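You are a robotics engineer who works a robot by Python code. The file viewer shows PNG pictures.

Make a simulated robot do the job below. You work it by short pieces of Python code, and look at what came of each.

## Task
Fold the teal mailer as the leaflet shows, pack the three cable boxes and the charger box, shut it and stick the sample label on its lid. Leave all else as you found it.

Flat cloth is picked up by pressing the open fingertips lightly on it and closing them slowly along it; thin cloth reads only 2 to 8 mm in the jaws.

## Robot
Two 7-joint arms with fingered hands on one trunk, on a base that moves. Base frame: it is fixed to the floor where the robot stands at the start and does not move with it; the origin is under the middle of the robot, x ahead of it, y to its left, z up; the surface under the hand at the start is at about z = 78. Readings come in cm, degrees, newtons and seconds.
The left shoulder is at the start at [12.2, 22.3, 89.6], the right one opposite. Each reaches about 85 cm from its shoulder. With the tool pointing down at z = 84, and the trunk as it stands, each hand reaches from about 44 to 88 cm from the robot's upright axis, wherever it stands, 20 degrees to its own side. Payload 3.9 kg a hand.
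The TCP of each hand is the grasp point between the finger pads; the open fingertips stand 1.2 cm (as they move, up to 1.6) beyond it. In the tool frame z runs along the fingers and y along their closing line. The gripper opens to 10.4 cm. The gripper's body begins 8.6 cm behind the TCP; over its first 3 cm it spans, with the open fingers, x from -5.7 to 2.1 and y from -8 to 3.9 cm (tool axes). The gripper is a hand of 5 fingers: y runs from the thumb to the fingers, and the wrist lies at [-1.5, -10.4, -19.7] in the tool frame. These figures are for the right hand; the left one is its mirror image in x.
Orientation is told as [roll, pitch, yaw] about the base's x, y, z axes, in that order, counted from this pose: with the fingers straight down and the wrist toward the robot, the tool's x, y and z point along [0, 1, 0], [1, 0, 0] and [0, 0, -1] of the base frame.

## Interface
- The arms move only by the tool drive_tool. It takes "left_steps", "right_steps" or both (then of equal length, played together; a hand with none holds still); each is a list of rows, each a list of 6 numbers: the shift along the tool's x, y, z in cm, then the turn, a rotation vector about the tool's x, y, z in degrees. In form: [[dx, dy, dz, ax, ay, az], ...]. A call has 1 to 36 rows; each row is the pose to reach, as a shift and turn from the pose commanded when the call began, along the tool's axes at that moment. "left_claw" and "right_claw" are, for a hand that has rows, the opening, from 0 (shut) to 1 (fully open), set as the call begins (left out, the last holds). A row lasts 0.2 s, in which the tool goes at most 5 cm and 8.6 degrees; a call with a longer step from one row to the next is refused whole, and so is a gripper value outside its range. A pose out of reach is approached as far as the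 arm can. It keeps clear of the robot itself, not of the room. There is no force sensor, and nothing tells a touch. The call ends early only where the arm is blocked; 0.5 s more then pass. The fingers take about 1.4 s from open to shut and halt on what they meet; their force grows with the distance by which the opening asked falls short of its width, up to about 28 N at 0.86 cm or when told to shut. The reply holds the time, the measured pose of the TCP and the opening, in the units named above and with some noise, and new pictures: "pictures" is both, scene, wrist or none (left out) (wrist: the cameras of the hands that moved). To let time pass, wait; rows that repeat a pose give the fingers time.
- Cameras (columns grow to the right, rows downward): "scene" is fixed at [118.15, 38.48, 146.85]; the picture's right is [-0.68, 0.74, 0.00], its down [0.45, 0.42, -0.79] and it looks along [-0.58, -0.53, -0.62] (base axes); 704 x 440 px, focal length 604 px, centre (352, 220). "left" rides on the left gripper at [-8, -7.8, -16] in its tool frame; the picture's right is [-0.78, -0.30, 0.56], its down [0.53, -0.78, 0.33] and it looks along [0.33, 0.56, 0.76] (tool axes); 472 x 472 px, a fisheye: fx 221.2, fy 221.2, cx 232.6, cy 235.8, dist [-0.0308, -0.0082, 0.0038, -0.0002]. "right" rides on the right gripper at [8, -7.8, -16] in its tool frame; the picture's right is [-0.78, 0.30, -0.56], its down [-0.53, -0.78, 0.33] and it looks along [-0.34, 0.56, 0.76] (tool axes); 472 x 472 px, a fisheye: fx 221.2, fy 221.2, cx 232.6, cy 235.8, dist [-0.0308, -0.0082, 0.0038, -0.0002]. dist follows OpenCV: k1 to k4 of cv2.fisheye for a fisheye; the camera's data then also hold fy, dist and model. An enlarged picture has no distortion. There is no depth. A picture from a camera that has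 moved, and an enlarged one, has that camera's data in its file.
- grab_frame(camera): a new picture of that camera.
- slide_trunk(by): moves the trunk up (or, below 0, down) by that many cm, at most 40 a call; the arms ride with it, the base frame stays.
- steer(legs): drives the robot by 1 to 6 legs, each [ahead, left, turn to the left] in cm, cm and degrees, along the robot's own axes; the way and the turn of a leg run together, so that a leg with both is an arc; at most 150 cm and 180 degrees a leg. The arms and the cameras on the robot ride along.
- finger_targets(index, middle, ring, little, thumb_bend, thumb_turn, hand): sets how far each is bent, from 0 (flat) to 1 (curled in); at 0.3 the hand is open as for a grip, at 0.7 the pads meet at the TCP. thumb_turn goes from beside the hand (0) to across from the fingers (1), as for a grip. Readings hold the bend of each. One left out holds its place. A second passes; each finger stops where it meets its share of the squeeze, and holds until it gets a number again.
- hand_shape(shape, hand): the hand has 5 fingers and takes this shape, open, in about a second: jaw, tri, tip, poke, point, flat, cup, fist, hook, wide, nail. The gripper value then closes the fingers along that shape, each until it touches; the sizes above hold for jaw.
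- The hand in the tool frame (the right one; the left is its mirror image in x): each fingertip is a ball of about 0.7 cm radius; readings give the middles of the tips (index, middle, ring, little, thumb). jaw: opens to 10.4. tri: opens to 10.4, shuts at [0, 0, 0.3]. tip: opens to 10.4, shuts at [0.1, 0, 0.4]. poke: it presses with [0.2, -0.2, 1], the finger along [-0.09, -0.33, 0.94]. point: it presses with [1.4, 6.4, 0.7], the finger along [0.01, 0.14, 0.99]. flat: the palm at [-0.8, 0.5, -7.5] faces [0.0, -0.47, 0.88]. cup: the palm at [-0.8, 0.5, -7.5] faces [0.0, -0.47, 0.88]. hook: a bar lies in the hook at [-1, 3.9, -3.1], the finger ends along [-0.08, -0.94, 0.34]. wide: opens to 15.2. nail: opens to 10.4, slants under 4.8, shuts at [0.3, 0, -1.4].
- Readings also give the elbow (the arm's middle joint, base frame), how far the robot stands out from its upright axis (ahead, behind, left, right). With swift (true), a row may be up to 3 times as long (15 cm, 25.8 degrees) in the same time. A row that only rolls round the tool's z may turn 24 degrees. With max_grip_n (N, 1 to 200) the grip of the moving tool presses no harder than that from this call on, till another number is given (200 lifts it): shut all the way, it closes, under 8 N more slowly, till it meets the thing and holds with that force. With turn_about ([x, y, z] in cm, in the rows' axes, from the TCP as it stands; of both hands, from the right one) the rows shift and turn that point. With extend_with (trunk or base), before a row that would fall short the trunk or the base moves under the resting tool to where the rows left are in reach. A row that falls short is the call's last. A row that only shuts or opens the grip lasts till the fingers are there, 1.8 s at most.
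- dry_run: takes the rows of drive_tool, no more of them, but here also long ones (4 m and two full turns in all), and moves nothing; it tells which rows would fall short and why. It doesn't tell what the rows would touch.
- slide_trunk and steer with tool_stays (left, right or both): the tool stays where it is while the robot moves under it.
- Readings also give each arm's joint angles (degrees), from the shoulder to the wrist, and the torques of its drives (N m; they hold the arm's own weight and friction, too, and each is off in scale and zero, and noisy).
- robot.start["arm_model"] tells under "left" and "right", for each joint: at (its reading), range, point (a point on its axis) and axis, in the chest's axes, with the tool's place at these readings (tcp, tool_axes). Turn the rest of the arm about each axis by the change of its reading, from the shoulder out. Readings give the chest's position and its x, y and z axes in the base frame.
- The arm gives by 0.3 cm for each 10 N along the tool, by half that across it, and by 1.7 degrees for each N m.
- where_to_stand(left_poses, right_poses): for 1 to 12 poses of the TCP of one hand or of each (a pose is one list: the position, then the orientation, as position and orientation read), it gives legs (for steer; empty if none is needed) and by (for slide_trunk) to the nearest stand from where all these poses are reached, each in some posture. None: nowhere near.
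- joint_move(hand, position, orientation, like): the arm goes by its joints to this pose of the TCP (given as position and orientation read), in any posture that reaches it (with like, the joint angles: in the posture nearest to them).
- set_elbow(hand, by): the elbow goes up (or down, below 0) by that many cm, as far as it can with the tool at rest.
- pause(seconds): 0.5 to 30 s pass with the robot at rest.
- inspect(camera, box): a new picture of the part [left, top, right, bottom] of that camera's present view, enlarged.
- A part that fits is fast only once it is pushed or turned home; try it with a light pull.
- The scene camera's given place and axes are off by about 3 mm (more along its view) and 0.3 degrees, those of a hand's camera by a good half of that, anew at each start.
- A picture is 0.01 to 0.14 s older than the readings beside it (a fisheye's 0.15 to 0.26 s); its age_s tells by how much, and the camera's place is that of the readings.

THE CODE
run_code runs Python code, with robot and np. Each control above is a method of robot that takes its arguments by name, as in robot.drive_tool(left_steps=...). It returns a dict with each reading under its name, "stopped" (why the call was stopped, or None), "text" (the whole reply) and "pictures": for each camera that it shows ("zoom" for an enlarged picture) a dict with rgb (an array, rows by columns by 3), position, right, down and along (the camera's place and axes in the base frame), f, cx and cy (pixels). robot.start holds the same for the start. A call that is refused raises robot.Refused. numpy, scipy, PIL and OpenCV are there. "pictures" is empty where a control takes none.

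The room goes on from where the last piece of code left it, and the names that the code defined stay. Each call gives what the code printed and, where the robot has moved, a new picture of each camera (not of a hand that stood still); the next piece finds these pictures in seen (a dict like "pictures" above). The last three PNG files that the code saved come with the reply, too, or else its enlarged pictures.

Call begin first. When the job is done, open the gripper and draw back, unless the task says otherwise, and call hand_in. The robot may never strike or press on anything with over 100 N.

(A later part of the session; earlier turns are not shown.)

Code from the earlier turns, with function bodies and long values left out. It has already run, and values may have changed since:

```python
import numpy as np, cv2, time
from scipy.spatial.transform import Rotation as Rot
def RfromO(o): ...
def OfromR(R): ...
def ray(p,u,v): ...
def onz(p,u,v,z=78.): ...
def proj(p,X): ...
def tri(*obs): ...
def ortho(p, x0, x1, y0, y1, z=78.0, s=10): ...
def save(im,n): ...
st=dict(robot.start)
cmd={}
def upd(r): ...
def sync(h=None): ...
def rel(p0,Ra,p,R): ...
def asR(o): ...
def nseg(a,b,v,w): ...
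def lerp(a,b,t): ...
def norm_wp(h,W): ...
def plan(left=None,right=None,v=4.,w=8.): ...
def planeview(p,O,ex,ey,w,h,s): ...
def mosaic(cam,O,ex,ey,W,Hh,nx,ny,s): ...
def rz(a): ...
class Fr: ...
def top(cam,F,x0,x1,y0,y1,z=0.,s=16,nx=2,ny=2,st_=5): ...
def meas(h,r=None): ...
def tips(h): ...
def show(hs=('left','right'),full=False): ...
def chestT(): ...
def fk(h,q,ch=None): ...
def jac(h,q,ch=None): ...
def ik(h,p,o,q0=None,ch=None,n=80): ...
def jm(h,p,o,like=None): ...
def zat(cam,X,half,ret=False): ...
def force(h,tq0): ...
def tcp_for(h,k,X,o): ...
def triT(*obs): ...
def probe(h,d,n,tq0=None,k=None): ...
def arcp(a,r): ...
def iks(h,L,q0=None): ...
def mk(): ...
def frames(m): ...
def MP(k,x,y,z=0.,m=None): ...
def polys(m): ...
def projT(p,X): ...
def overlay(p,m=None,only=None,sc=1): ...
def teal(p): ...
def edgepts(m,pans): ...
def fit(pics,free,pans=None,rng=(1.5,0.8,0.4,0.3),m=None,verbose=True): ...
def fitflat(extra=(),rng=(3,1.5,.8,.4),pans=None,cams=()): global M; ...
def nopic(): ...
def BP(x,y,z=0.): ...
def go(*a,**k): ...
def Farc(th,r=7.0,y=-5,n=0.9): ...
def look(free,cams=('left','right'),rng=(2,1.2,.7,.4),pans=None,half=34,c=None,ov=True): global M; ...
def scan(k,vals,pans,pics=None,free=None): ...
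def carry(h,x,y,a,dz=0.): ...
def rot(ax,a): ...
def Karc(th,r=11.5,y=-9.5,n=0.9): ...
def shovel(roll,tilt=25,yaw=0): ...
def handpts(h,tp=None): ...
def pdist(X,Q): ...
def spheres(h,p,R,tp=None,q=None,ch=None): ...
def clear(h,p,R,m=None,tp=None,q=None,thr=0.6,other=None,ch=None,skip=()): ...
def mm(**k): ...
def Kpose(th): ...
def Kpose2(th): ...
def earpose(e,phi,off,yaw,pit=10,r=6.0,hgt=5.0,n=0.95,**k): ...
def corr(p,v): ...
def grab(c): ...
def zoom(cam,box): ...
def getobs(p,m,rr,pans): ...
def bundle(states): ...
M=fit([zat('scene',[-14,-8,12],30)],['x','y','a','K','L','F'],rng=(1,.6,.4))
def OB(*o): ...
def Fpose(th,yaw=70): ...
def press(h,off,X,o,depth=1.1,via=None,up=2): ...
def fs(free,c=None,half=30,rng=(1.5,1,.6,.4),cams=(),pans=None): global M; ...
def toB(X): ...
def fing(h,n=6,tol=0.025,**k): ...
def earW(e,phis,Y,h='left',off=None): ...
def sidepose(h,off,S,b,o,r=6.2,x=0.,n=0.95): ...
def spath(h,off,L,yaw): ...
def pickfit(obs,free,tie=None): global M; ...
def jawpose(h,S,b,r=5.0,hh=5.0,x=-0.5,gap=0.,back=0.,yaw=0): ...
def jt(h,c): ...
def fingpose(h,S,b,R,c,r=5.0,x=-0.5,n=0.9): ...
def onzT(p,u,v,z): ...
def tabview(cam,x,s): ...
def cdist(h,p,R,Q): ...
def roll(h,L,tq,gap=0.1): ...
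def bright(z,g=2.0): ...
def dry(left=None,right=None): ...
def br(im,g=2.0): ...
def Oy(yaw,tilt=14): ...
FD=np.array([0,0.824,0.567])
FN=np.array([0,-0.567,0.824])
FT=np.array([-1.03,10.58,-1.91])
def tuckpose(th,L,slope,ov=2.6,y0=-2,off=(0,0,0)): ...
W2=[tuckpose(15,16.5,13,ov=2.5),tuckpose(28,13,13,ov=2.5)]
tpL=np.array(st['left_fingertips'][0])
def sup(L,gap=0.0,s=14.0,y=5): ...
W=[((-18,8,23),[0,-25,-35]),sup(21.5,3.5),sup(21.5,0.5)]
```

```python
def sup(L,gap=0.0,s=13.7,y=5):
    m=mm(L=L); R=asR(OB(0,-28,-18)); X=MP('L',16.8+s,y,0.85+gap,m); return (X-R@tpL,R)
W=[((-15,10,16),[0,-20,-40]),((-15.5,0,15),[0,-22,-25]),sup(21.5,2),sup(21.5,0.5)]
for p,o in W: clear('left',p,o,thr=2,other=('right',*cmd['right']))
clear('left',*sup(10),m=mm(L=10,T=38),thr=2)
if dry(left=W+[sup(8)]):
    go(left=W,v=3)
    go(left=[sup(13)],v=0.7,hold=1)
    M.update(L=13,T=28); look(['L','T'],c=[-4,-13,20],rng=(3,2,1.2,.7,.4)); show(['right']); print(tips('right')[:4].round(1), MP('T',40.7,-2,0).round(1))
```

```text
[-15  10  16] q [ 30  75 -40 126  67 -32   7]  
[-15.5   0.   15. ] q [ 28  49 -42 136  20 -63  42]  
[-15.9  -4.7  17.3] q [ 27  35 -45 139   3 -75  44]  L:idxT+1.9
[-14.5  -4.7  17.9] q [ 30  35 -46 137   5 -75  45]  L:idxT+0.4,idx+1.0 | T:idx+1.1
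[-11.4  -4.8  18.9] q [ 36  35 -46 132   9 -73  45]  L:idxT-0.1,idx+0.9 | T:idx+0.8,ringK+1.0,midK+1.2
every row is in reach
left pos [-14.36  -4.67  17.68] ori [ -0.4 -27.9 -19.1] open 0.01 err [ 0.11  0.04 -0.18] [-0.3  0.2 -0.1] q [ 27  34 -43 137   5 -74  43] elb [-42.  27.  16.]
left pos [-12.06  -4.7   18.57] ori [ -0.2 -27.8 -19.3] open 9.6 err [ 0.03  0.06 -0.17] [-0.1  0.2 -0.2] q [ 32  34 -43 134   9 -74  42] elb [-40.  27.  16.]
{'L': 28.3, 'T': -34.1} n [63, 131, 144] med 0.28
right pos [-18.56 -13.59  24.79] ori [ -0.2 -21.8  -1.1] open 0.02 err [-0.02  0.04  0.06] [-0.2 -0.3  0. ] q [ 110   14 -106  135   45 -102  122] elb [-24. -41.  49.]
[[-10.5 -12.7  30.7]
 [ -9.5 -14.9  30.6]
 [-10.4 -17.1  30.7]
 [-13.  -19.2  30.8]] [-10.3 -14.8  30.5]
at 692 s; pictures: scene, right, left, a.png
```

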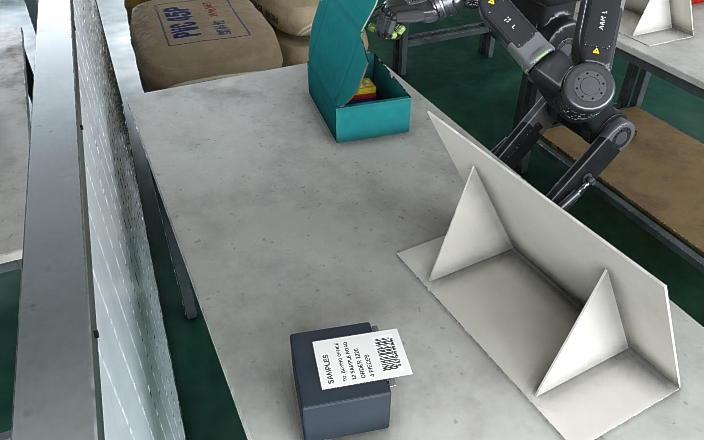

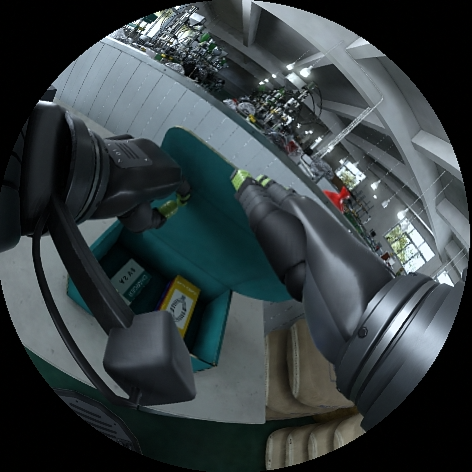

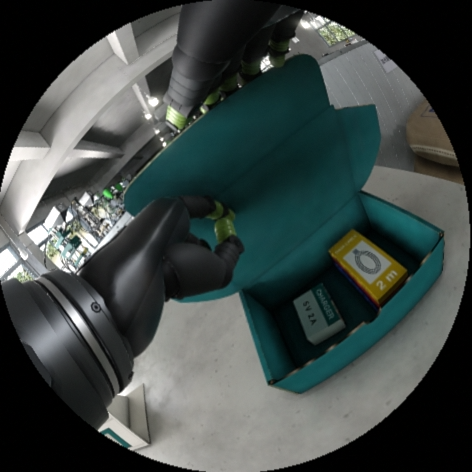

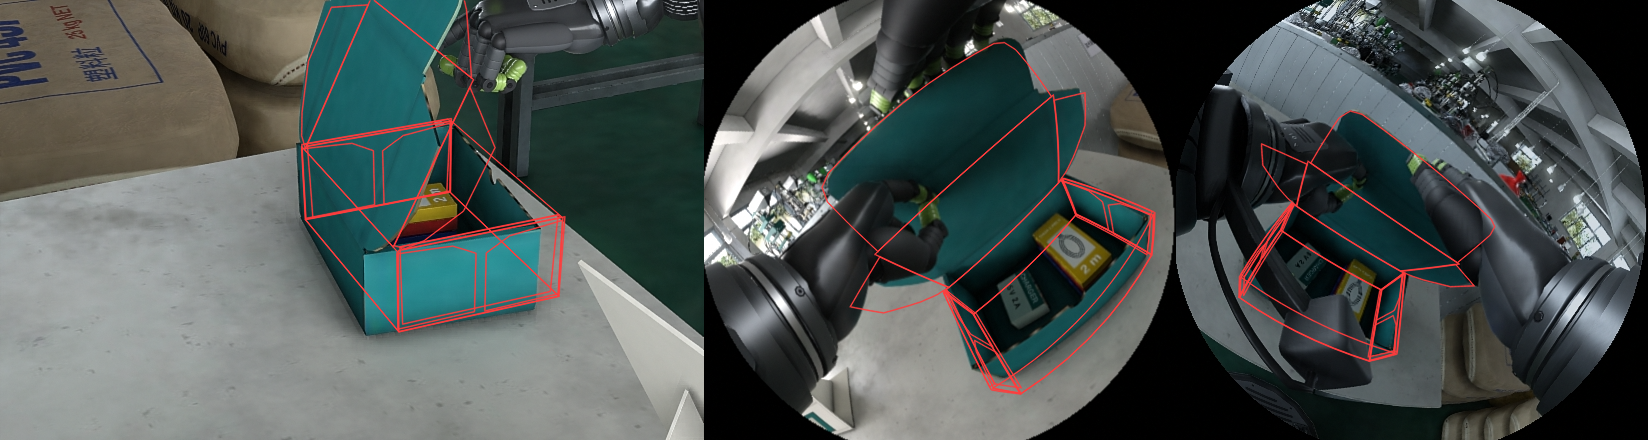

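```python
M.update(L=19,T=3,a=-7,x=-10.8,y=-11.8); look(['x','y','a','L','T'],c=[-4,-13,20],rng=(3,2,1.2,.7,.4)); print(tips('right')[:4].round(1), MP('T',40.7,-2,0).round(1), toB(tips('left')[0]), toB(tips('right')[1]))
```

```text
{'x': -10.45, 'y': -12.73, 'a': -7.8, 'L': 22.4, 'T': 4.4} n [139, 235, 127] med 0.18
[[-10.5 -12.7  30.7]
 [ -9.5 -14.9  30.6]
 [-10.4 -17.1  30.7]
 [-13.  -19.2  30.8]] [-11.6 -14.6  30.4] [ 2.4   5.39 21.46] [ 1.28 -2.   30.61]
at 692 s; pictures: a.png
```

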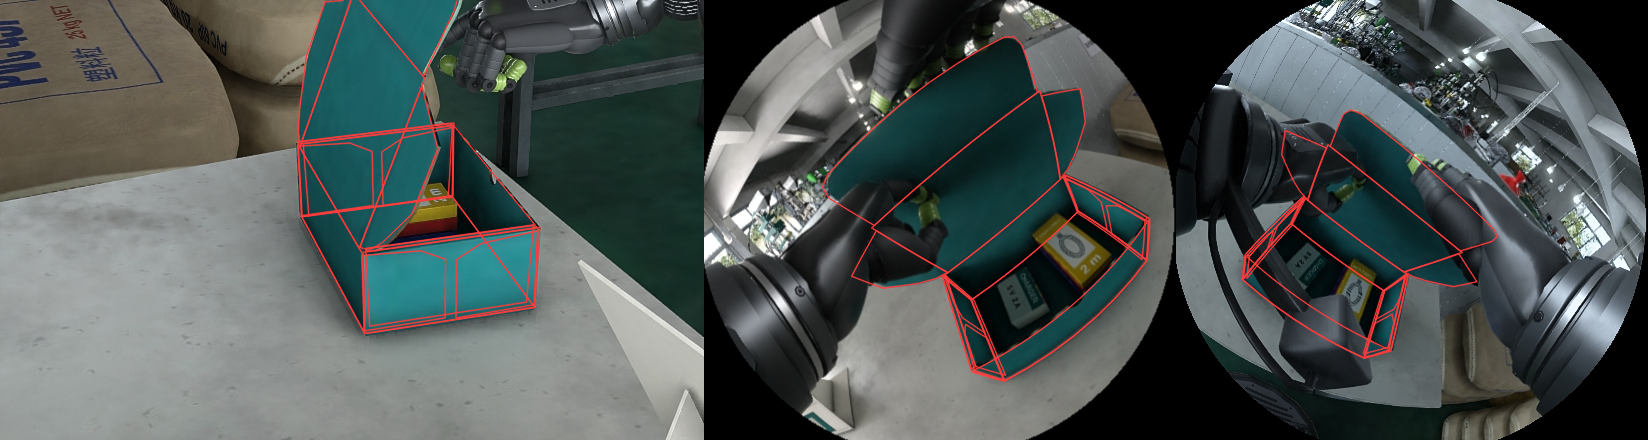

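```python
W=[tuckpose(28,14,12,ov=2.2,off=(0,0,-0.5)),tuckpose(38,12,12,ov=2.2,off=(0,0,-0.8))]
print([w[0].round(1) for w in W],cmd['right'][0].round(1))
for p,o in W: clear('right',p,o,thr=-5,other=('left',*cmd['left']))
go(right=W,v=0.4,w=3,hold=2)
M.update(L=12,T=35); look(['x','y','a','L','T'],c=[-4,-13,20],rng=(3,2,1.2,.7,.4)); print(tips('right')[:4].round(1), MP('T',40.7,-2,0).round(1), toB(tips('left')[0]), toB(tips('right')[1]))
```

```text
[array([-17.5, -12.7,  24. ]), array([-17.7, -12.7,  23.1])] [-18.5 -13.6  24.7]
[-17.5 -12.7  24. ] q [ 113    8 -110  129   50 -102  131]  OTHER cam-wrist 1.1
[-17.7 -12.7  23.1] q [ 112    7 -111  129   48 -103  131]  OTHER cam-wrist 0.5
right pos [-17.87 -12.79  23.43] ori [ -0.2 -23.5  -7.9] open 9.61 err [-0.17 -0.08  0.33] [-0.3 -1.  -0.2] q [ 107    8 -108  130   45 -108  128] elb [-24. -37.  48.]
{'x': -8.75, 'y': -12.79, 'a': -5.9, 'L': 27.9, 'T': 7.9} n [163, 223, 131] med 0.2
[[-10.  -12.6  29.2]
 [ -9.1 -15.   29.6]
 [-10.6 -17.1  29.3]
 [-13.2 -19.   29.8]] [-12.3 -14.4  29.2] [ 0.8   5.2  21.65] [-0.09 -2.24 29.57]
at 695 s; pictures: scene, right, a.png
```

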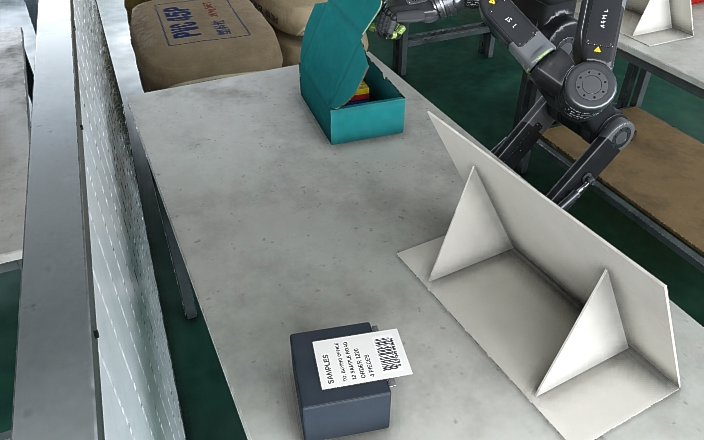

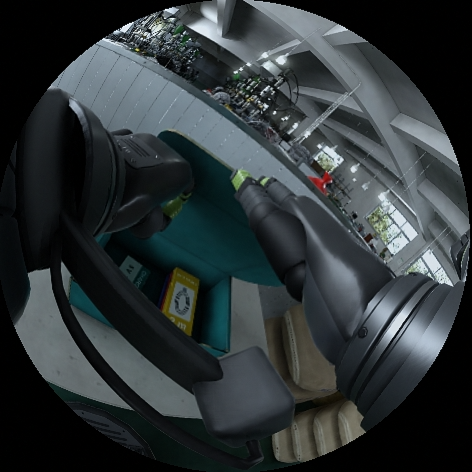

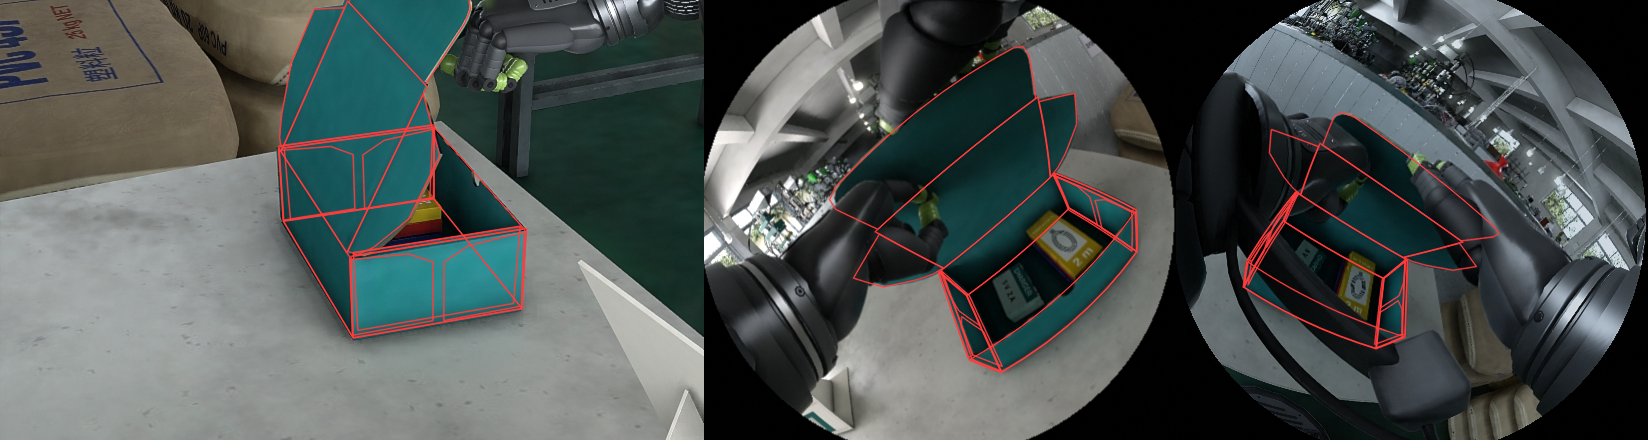

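```python
def tuckpose(th,L,slope,ov=2.6,y0=-2,off=(0,0,0),yaw=4):
    m=mm(T=th,L=L); R=asR(OB(0,slope-34.5,yaw))
    el=180-(m['K']+L+th)
    if el>slope:
        X=MP('T',40.7,y0,0,m); k=FT-FD*ov+FN*0.68
    else:
        X=MP('T',40.7-ov,y0,-0.8,m); k=FT
    return (X-R@k+np.array(off,float),R)
def sup(L,gap=0.0,s=14.6,y=4.5):
    m=mm(L=L); R=asR(OB(0,-30,-18)); X=MP('L',16.8+s,y,0.85+gap,m); return (X-R@tpL,R)
WR=[tuckpose(7,27,14,ov=3),tuckpose(7,18,17,ov=3),tuckpose(9,8,20,ov=3)]
WL=[sup(27),sup(18),sup(8)]
print(cmd['left'][0].round(1),cmd['right'][0].round(1))
for a_,b_,L_ in zip(WR,WL,(27,18,8)):
    clear('right',*a_,thr=-5,other=('left',*b_)); clear('left',*b_,m=mm(L=L_,T=9),thr=1)
if dry(left=WL,right=WR):
    go(left=WL,right=WR,v=0.8,w=3,hold=2)
    M.update(L=8,T=9); look(['x','y','a','L','T'],c=[-4,-13,20],rng=(3,2,1.2,.7,.4)); print(tips('right')[:4].round(1), MP('T',40.7,-2,0).round(1), toB(tips('left')[0]), toB(tips('right')[1]))
```

```text
[-12.1  -4.8  18.7] [-17.7 -12.7  23.1]
[-18.  -13.3  23.9] q [ 110   14 -108  133   45  -99  123]  
[-11.5  -5.   18. ] q [ 31  36 -44 131  10 -64  41]  L:idxT+0.1,idx+0.5 | T:idx+0.3
[-14.8 -13.6  25.7] q [ 110   19 -104  127   48  -93  113]  
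[-9.4 -5.2 19. ] q [ 34  35 -43 128  13 -64  39]  L:idxT+0.1,idx+0.8 | T:idx+0.7
[-11.4 -14.   27.1] q [ 109   22 -101  120   51  -88  104]  
[-7.  -5.4 19.7] q [ 38  33 -43 123  16 -63  38]  L:idxT+0.1
every row is in reach
left pos [-6.99 -5.31 19.51] ori [ -0.3 -30.  -23.8] open 9.6 err [ 0.01  0.11 -0.21] [-0.2  0.1 -0.1] q [ 37  34 -42 123  16 -63  37] elb [-38.  27.  18.]
right pos [-11.45 -13.96  27.12] ori [  0.  -15.   -1.8] open 0.01 err [-0.08  0.01  0.06] [-0.  -0.5  0.1] q [ 111   20 -103  120   52  -88  106] elb [-25. -44.  50.]
{'x': -8.07, 'y': -12.71, 'a': -8.4, 'L': 11.6, 'T': -3.2} n [149, 225, 157] med 0.17
[[ -2.7 -13.1  32. ]
 [ -1.8 -15.4  31.7]
 [ -2.7 -17.5  32. ]
 [ -5.3 -19.6  32.7]] [ -4.  -15.3  32. ] [ 4.86  4.69 22.63] [ 6.63 -1.74 31.74]
at 699 s; pictures: scene, right, left, a.png
```

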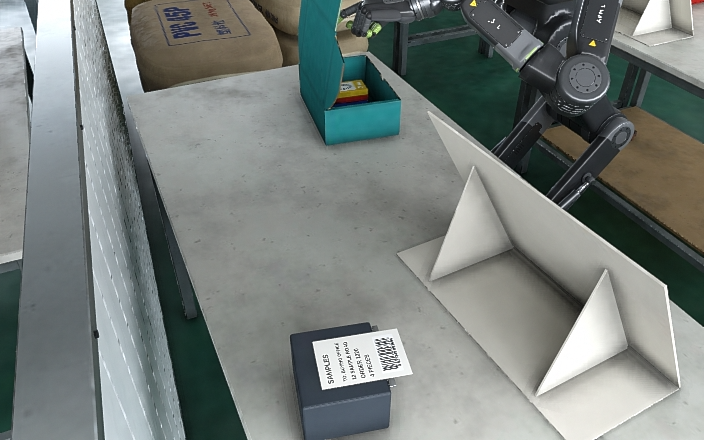

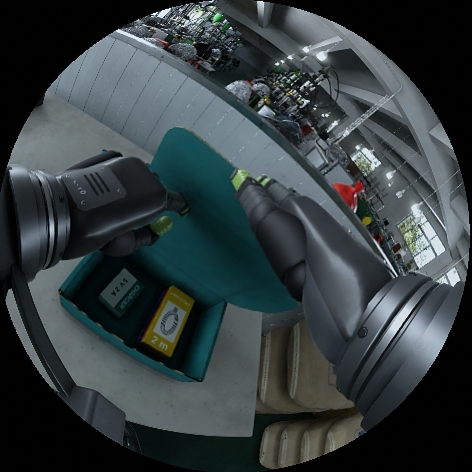

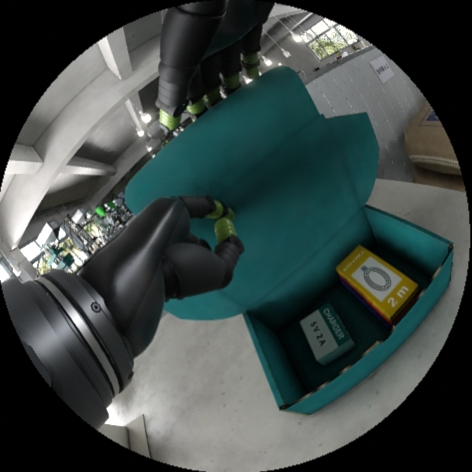

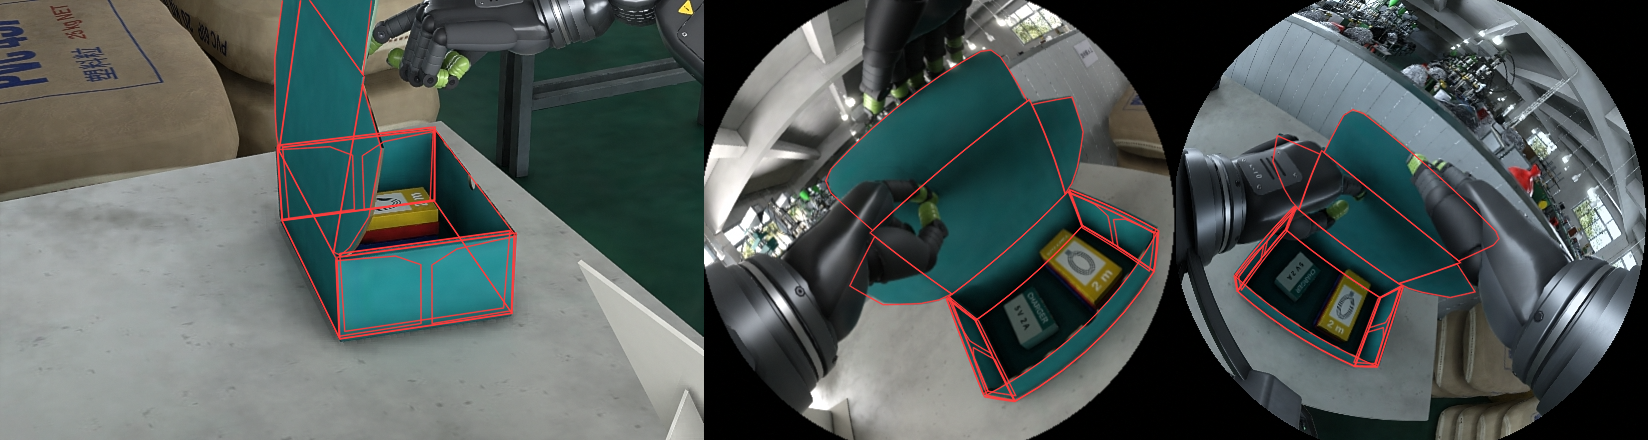

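```python
pR,RR=cmd['right']
WL=[sup(11,3),((-14,2,16),[0,-22,-28]),((-12,12,18),[0,-22,-45])]
WR=[(pR+[1,0,0.8],RR),(pR+[0,0,3],RR),(pR+[-5,-4,5],RR)]
if dry(left=WL,right=WR):
    go(left=WL,right=WR,v=2.5)
    go(left=[((-10,14,26),[0,-30,-55])])
    upd(robot.hand_shape(shape='jaw',hand='right'))
    M.update(L=3,T=0); look(['x','y','a','L','T','wL','wR'],c=[-4,-13,20],rng=(3,2,1.2,.7,.4)); print(tips('right').round(1))
```

```text
every row is in reach
left pos [-11.95  12.21  17.95] ori [  0.1 -21.9 -45.1] open 0.01 err [ 0.05  0.21 -0.05] [ 0.1  0.  -0.1] q [ 35  75 -40 117  92 -32 -18] elb [-49.  41.  33.]
right pos [-16.47 -17.89  32.01] ori [ -0.1 -14.6  -1.9] open 0.01 err [-0.1   0.08 -0.05] [-0.1 -0.1 -0.1] q [119  28 -97 131  62 -92 105] elb [-29. -48.  54.]
left pos [-9.95 14.15 26.03] ori [ -0.2 -29.9 -55.3] open 0.01 err [0.05 0.15 0.03] [-0.   0.2 -0.4] q [ 38  72 -29 106 119 -46 -45] elb [-47.  41.  32.]
{'x': -8.01, 'y': -12.68, 'a': -7.9, 'L': 11.0, 'T': -0.6, 'wL': 0.6, 'wR': 4.5} n [154, 263, 191] med 0.19
[[-10.5 -17.5  33.4]
 [-10.5 -19.2  33.2]
 [-10.3 -21.   33.8]
 [-11.4 -22.6  35.7]
 [-21.5 -16.7  30.2]]
at 705 s; pictures: scene, right, left, a.png
```

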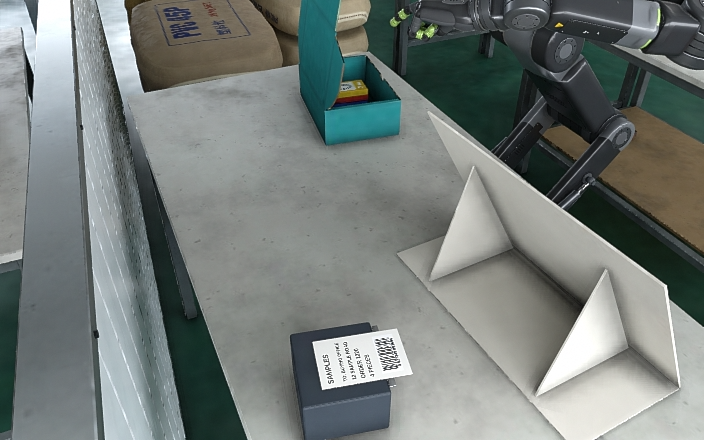

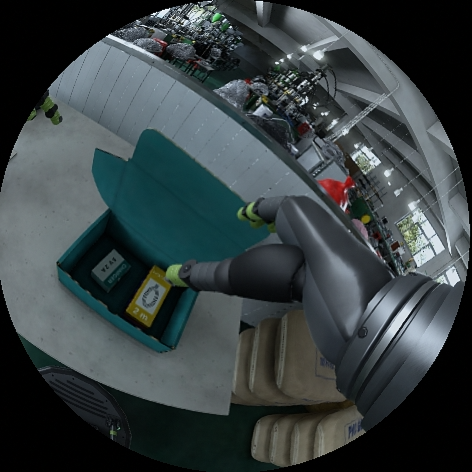

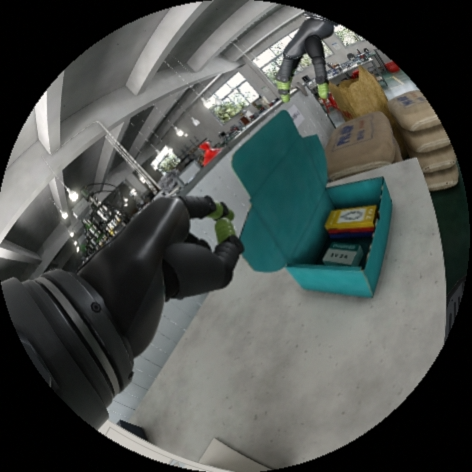

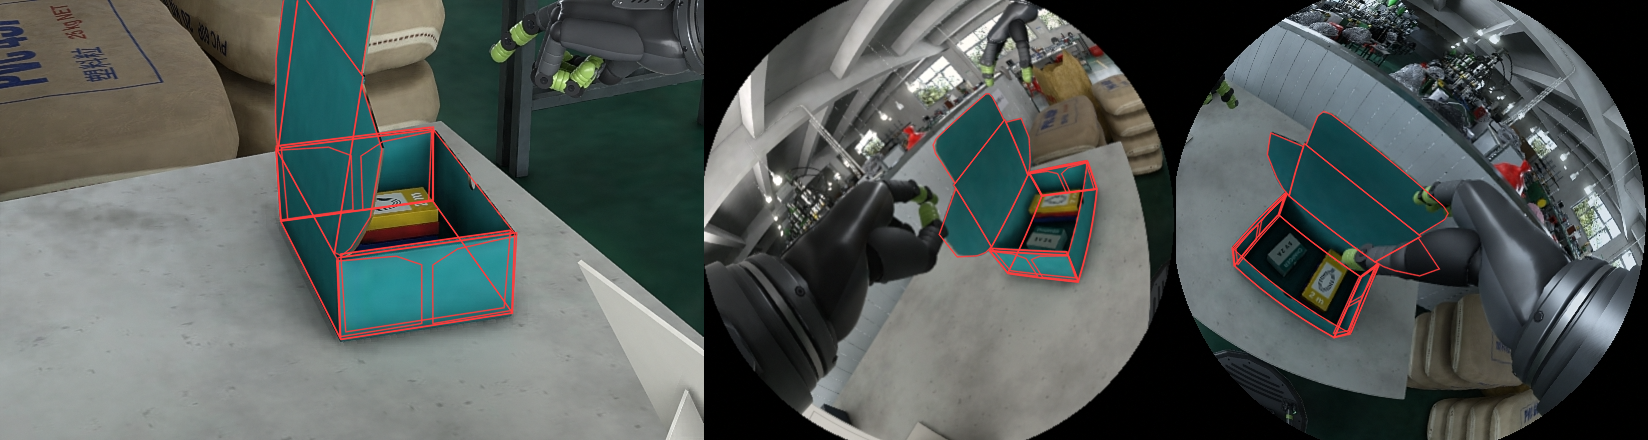

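```python
def tpin(th,L,relp,s=5.0,y0=0,back=0,off=(0,0,0)):
    m=mm(T=th,L=L); R=asR(OB(0,-(m['K']+L+th-90)+relp,0)); X=MP('T',33.1+s,y0,0,m)
    return (X-R[:,2]*(0.35+back)+np.array(off,float),R)
W=[((-12,-16,36),OB(0,-12,0)),tpin(0,11,0,back=6),tpin(0,11,0)]
W2=[tpin(0,9,-25),tpin(12,4,-40)]
W3=[tpin(35,4,-25),tpin(60,4,-5),tpin(100,4,25)]
for p,o in W+W2+W3: clear('right',p,o,thr=-5,other=('left',*cmd['left']))
if dry(right=W+W2+W3):
    go(right=W[:2],v=3,rc=0.35); go(right=W[2:],v=2,hold=1)
    go(right=W[2:],rc=0,hold=4,max_grip_n=200); print(st['right_fingertips'])
    go(right=W2,v=0.8,w=4,hold=2)
    M.update(L=4,T=12); look(['x','y','a','L','T'],c=[-4,-13,20],rng=(3,2,1.2,.7,.4)); print(st['right_fingertips']); z_=zat('left',MP('T',38,0,0),10)
```

```text
[-12 -16  36] q [124  23 -98 115  70 -90 100]  
[ -4.5 -13.2  35.7] q [117  17 -97  97  66 -86  89]  
[ -3.4 -13.3  29.8] q [109  17 -98  98  59 -85  92]  
[ -2.8 -13.4  29.9] q [ 104   16 -102  109   30  -94  104]  
[ -2.1 -13.5  29.8] q [  91   15 -103  111   -5 -104  102]  
[ -3.9 -13.3  28.8] q [  83   15 -103  111  -21 -108   99]  
[ -5.3 -13.1  27.1] q [  74   15 -101  110  -36 -108   94]  
[ -5.7 -13.   23.7] q [  58   15  -95  102  -60 -100   92]  
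every row is in reach
right pos [ -4.56 -13.13  35.49] ori [ -0.1 -10.5  -7.9] open 3.49 err [-0.04  0.04 -0.2 ] [-0.1  0.  -0. ] q [117  16 -97  97  67 -86  90] elb [-27. -42.  53.]
right pos [ -3.41 -13.24  29.73] ori [  0.  -10.5  -7.9] open 3.49 err [ 0.03  0.08 -0.06] [0. 0. 0.] q [ 111   16 -101   98   60  -83   94] elb [-25. -42.  51.]
right pos [ -3.56 -13.28  29.61] ori [  0.  -10.6  -7.7] open 0.01 err [-0.13  0.04 -0.18] [-0.  -0.1  0.2] q [ 111   16 -101   99   60  -83   94] elb [-25. -42.  51.]
[[0.77, 0.39, 0.32], [-0.87, 0.39, 0.18], [-2.74, 0.34, 0.13], [-4.16, 0.2, -1.21], [0.15, -0.87, 0.3]]
right pos [ -2.28 -13.49  29.61] ori [ -0.8 -54.8  -7.2] open 0.01 err [-0.16  0.02 -0.18] [-0.4  0.8  0. ] q [ 109    8 -121  111   13 -103  122] elb [-23. -38.  49.]
{'x': -0.64, 'y': -13.48, 'a': -16.1, 'L': 23.4, 'T': -10.5} n [153, 186, 122] med 0.31
[[0.65, 0.54, 0.48], [-1.18, 0.33, 0.29], [-2.68, 0.1, 0.03], [-4.15, 0.12, -1.19], [0.15, -0.87, 0.3]]
at 714 s; pictures: scene, right, a.png
```

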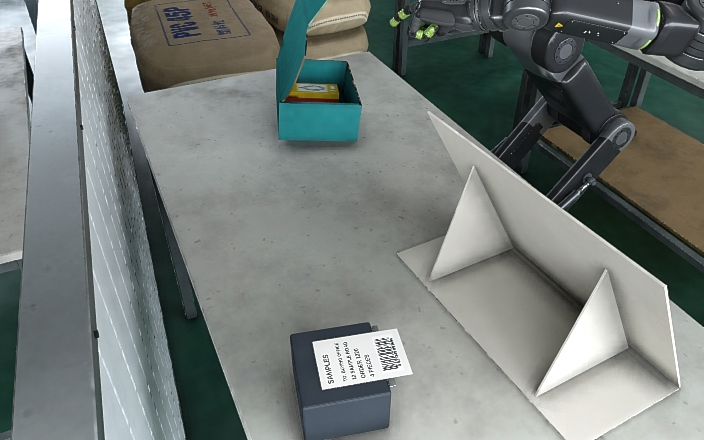

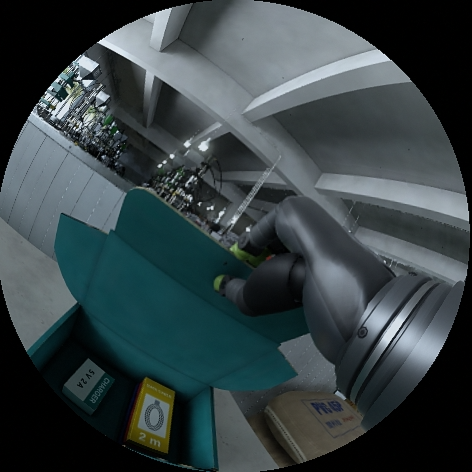

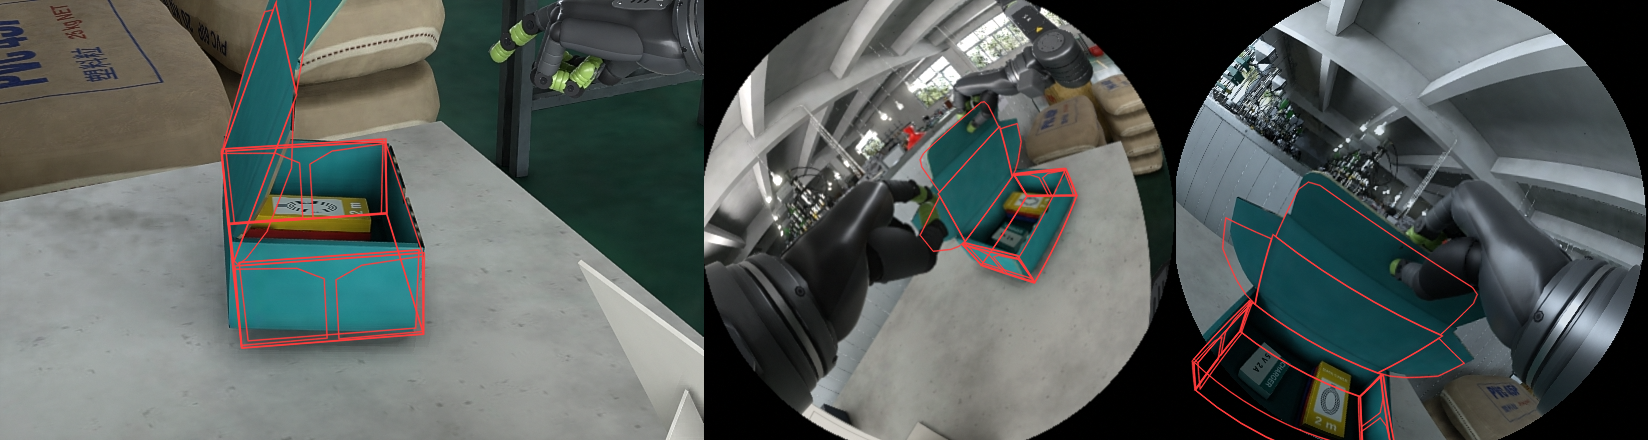

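```python
M.update(x=-0.6,y=-13.8,a=-17,L=22,T=15,z=0.7,rx=3,ry=0)
pics=look(['x','y','a','z','rx','ry','L','T'],c=[0,-13,14],rng=(3,2,1.2,.7,.4),half=30)
```

```text
{'x': 0.25, 'y': -13.26, 'a': -17.4, 'z': 1.5, 'rx': 2.1, 'ry': -6.8, 'L': 17.8, 'T': 18.6} n [166, 228, 197] med 0.22
at 714 s; pictures: a.png
```

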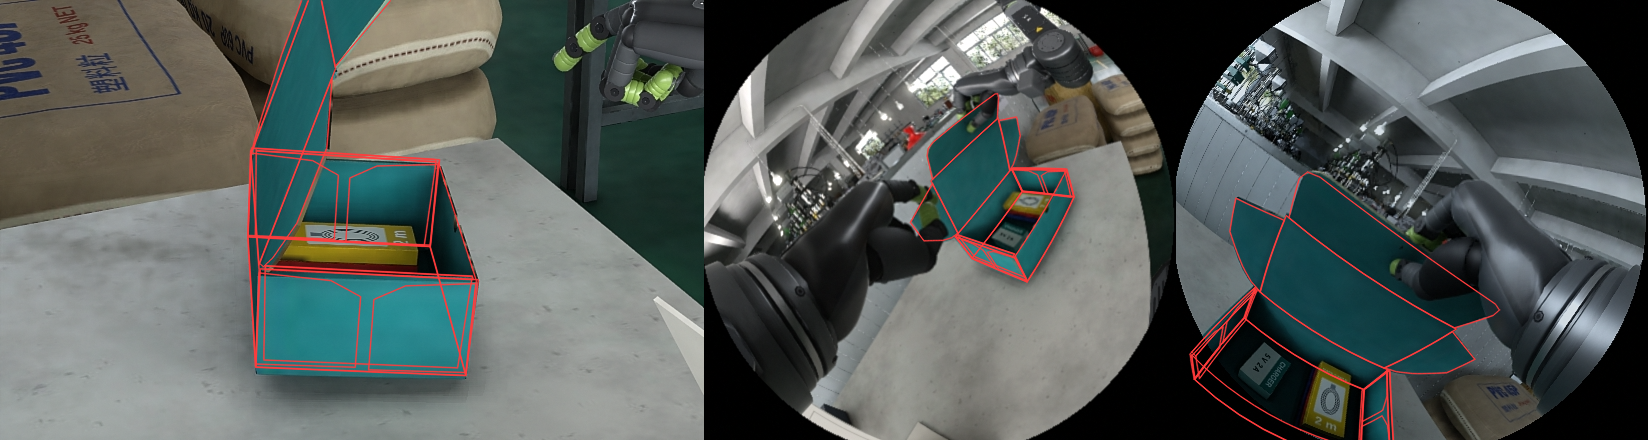

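```python
Rt,tt=frames(M)['T']; pm,Rm=meas('right'); Gp=Rt.T@(pm-tt); GR=Rt.T@Rm
print('grasp in tuck frame',Gp.round(2), Rot.from_matrix(GR.T@(frames(mm(z=0,rx=0,ry=0))['T'][0].T@tpin(M['T'],M['L'],0)[1])).as_rotvec(degrees=True).round(1))
def held(dz=0.,**k):
    Rt,tt=frames(mm(**k))['T']; return (tt+Rt@Gp+[0,0,dz],Rt@GR)
fl=dict(z=0,rx=0,ry=0,x=0.4,y=-13.3,a=-17)
W=[held(**fl,L=17,T=11),held(dz=-0.4,**fl,L=10,T=11),held(dz=-0.7,**fl,L=3,T=13)]
for p,o in W: print(p.round(1),OfromR(o).round(0))
if dry(right=W):
    go(right=W,v=0.7,w=3,hold=2)
    M.update(fl); M.update(L=3,T=13); pics=look(['x','y','a','z','rx','ry','L','T'],c=[0,-13,14],rng=(3,2,1.2,.7,.4),half=30)
```

```text
grasp in tuck frame [38.05  0.03 -0.17] [12.  -5.4  8. ]
[  2.1 -13.8  28.6] [  0. -40.  -7.]
[  4.5 -14.5  28.9] [  1. -33.  -8.]
[  6.8 -15.2  28.9] [  2. -28.  -9.]
every row is in reach
right pos [  6.69 -15.09  29.69] ori [  2.  -28.1  -8.3] open 0.01 err [-0.13  0.15  0.79] [-0.3 -0.4  0.2] q [ 108   15 -109   89   38  -71   99] elb [-24. -42.  49.]
{'x': 1.13, 'y': -13.47, 'a': -18.2, 'z': 0.3, 'rx': -0.4, 'ry': 1.8, 'L': 8.4, 'T': 9.6} n [192, 228, 245] med 0.2
at 717 s; pictures: scene, right, a.png
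```

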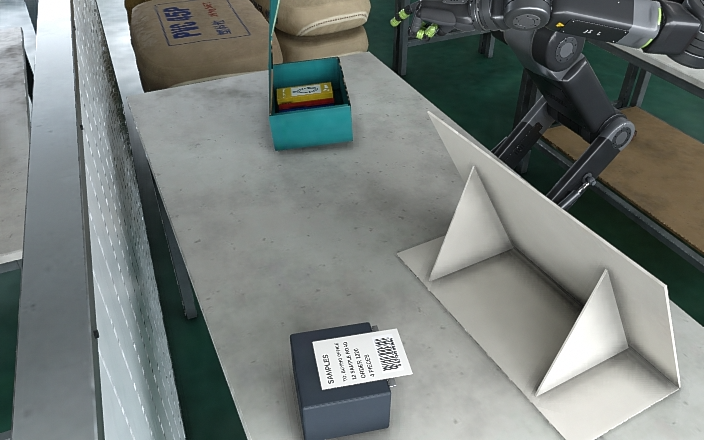

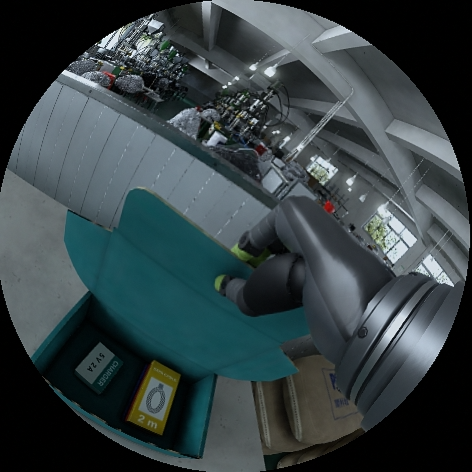

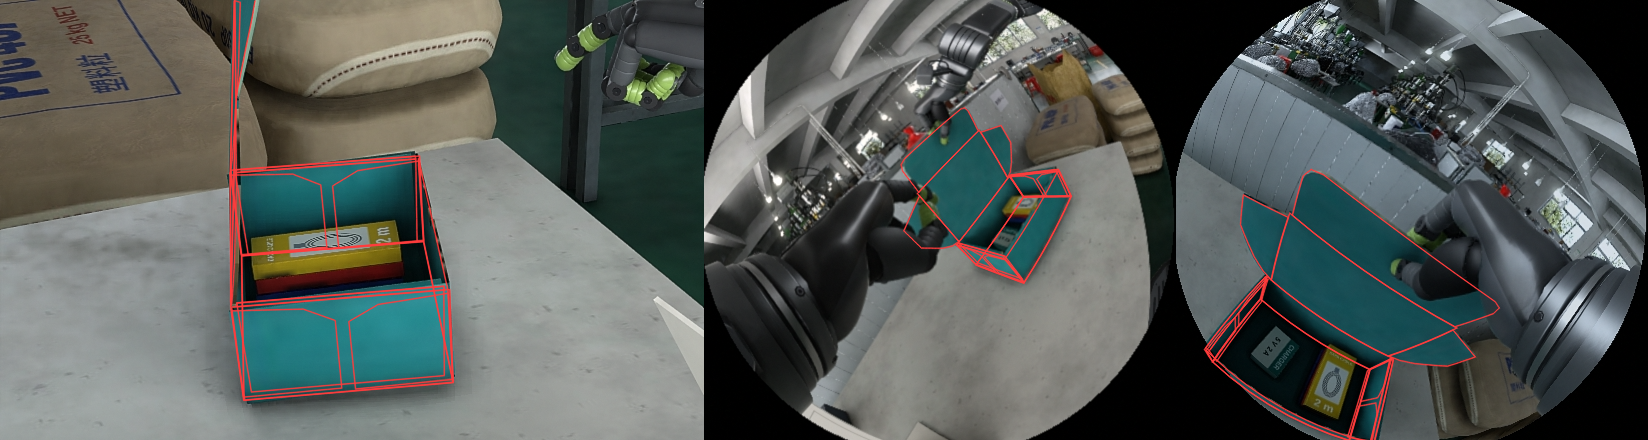

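```python
pm,Rm=meas('right')
go(right=[(np.r_[cmd['right'][0][:2]+[0.2,0],pm[2]-0.2],cmd['right'][1])],v=0.3,hold=3)
M.update(z=0,rx=0,ry=0); pics=look(['x','y','a','z','rx','ry','L','T'],c=[0,-13,14],rng=(2,1.2,.7,.4),half=30)
```

```text
right pos [  6.93 -15.21  29.74] ori [  2.1 -27.7  -8.4] open 0.01 err [-0.09  0.02  0.25] [-0.2  0.   0.1] q [ 108   15 -109   88   39  -71   98] elb [-24. -42.  49.]
{'x': 1.02, 'y': -13.28, 'a': -18.3, 'z': 0.5, 'rx': -0.3, 'ry': 1.8, 'L': 7.6, 'T': 8.9} n [162, 230, 216] med 0.21
at 719 s; pictures: scene, a.png
```

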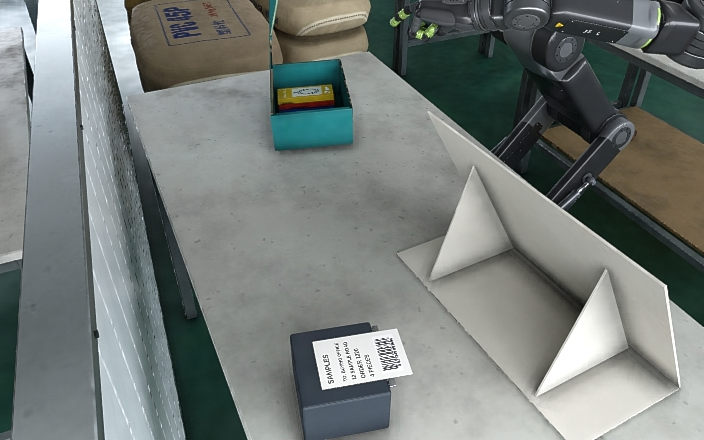

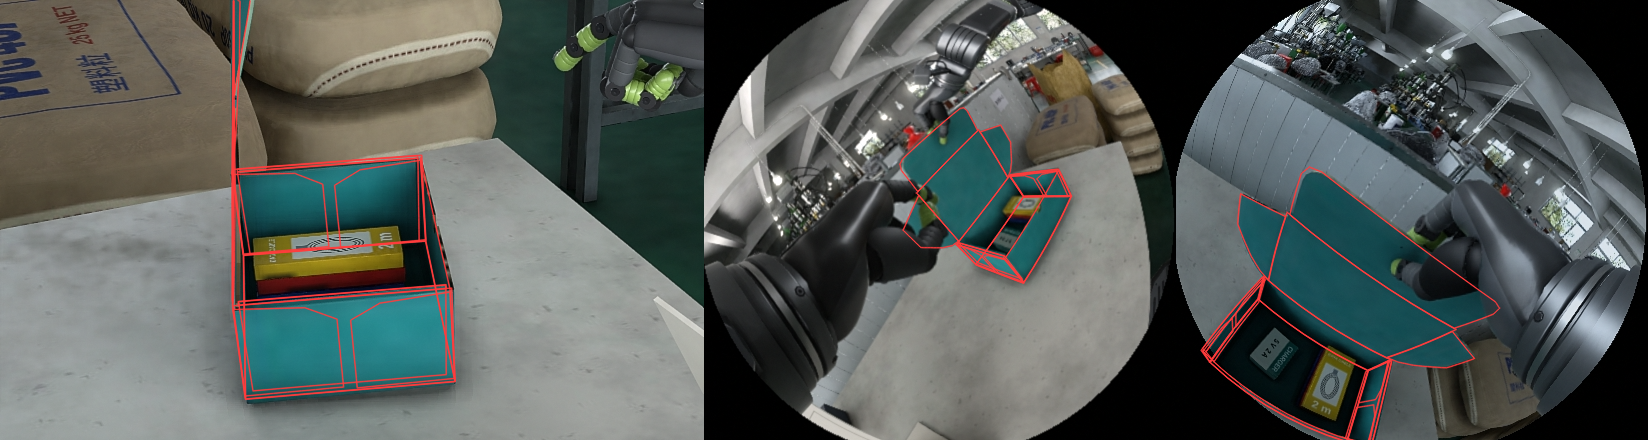

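```python
Rt,tt=frames(M)['T']; pm,Rm=meas('right'); Gp=Rt.T@(pm-tt); GR=Rt.T@Rm
W=[held(dz=-0.35,T=20,L=6),held(dz=-0.4,T=33,L=5),held(dz=-0.4,T=47,L=4)]
for p,o in W: print(p.round(1),OfromR(o).round(0))
if dry(right=W+[held(T=70,L=4)]):
    go(right=W,v=0.7,w=3,hold=2)
    M.update(L=4,T=42); pics=look(['x','y','a','z','rx','ry','L','T'],c=[0,-13,14],rng=(3,2,1.2,.7,.4),half=30)
```

```text
[  5.7 -15.   28.9] [ -0. -39.  -7.]
[  5.1 -14.8  28.3] [ -4. -51.  -5.]
[  4.6 -14.6  27.6] [-10. -63.   1.]
every row is in reach
right pos [  4.39 -14.59  27.43] ori [-10.2 -62.2   0.9] open 0.01 err [-0.23  0.02 -0.13] [0.1 0.9 0. ] q [  95   12 -116   97   -8  -96  111] elb [-23. -40.  41.]
{'x': 5.25, 'y': -14.89, 'a': -20.0, 'z': -0.1, 'rx': -1.4, 'ry': -0.6, 'L': 20.2, 'T': 28.0} n [189, 209, 167] med 0.21
at 722 s; pictures: scene, right, a.png
```

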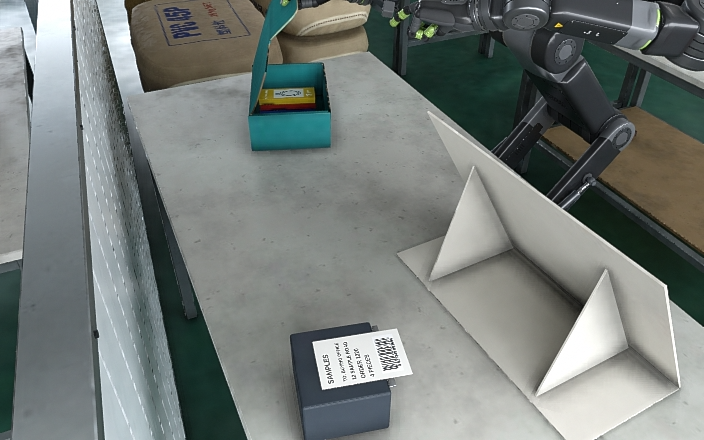

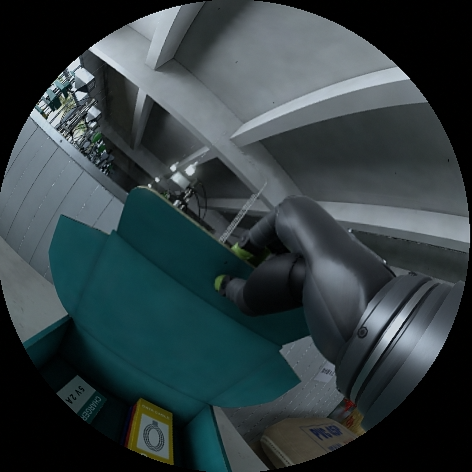

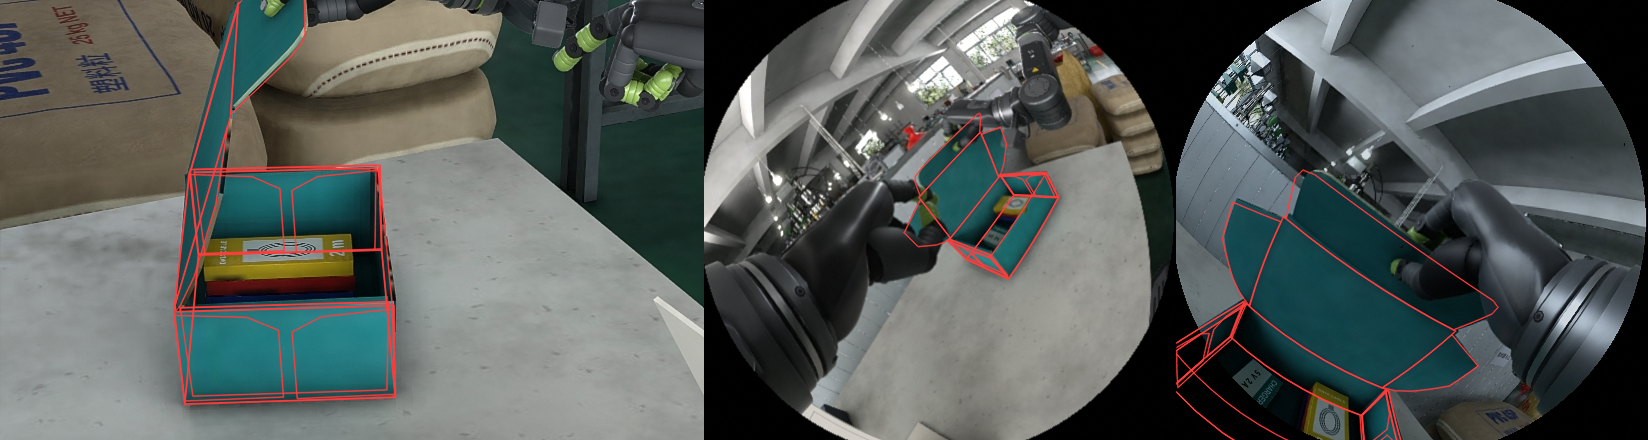

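```python
M.update(z=0,rx=0,ry=0); pics=look(['x','y','a','L','T'],c=[3,-13,14],rng=(2,1.2,.7,.4),half=30)
Rt,tt=frames(M)['T']; pm,Rm=meas('right'); Gp=Rt.T@(pm-tt); GR=Rt.T@Rm
W=[held(T=15,L=18),held(T=13,L=18,x=-1,y=-14,a=-10),held(T=13,L=18,x=-8,y=-13,a=2)]
for p,o in W: print(p.round(1),OfromR(o).round(0)); clear('right',p,o,thr=-5,other=('left',*cmd['left']))
if dry(right=W):
    go(right=W,v=1,w=3,hold=2)
    M.update(T=13,L=18,x=-8,y=-13,a=-2); pics=look(['x','y','a','L','T'],c=[-4,-13,14],rng=(3,2,1.2,.7,.4),half=30)
```

```text
{'x': 5.25, 'y': -14.98, 'a': -18.8, 'L': 20.6, 'T': 28.8} n [168, 215, 167] med 0.26
[  6.2 -15.2  28.6] [ -2. -46.  -6.]
[  6.2 -15.2  28.6] q [ 87  18 -92  96   1 -85  92]  
[  0.1 -14.1  28.7] [ -2. -45.   3.]
[  0.1 -14.1  28.7] q [ 88  24 -93 111   3 -86  92]  
[ -6.9 -12.9  28.7] [ -2. -45.  15.]
[ -6.9 -12.9  28.7] q [ 88  30 -95 126   1 -82  91]  
every row is in reach
right pos [ -7.08 -12.88  28.71] ori [ -1.9 -44.3  14.7] open 0.01 err [-0.17 -0.01 -0.01] [-0.2  0.2 -0.2] q [ 100   27 -108  126    4  -83  104] elb [-25. -48.  44.]
{'x': -6.99, 'y': -13.0, 'a': 3.0, 'L': 20.6, 'T': 10.4} n [135, 240, 231] med 0.24
at 727 s; pictures: scene, right, a.png
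```

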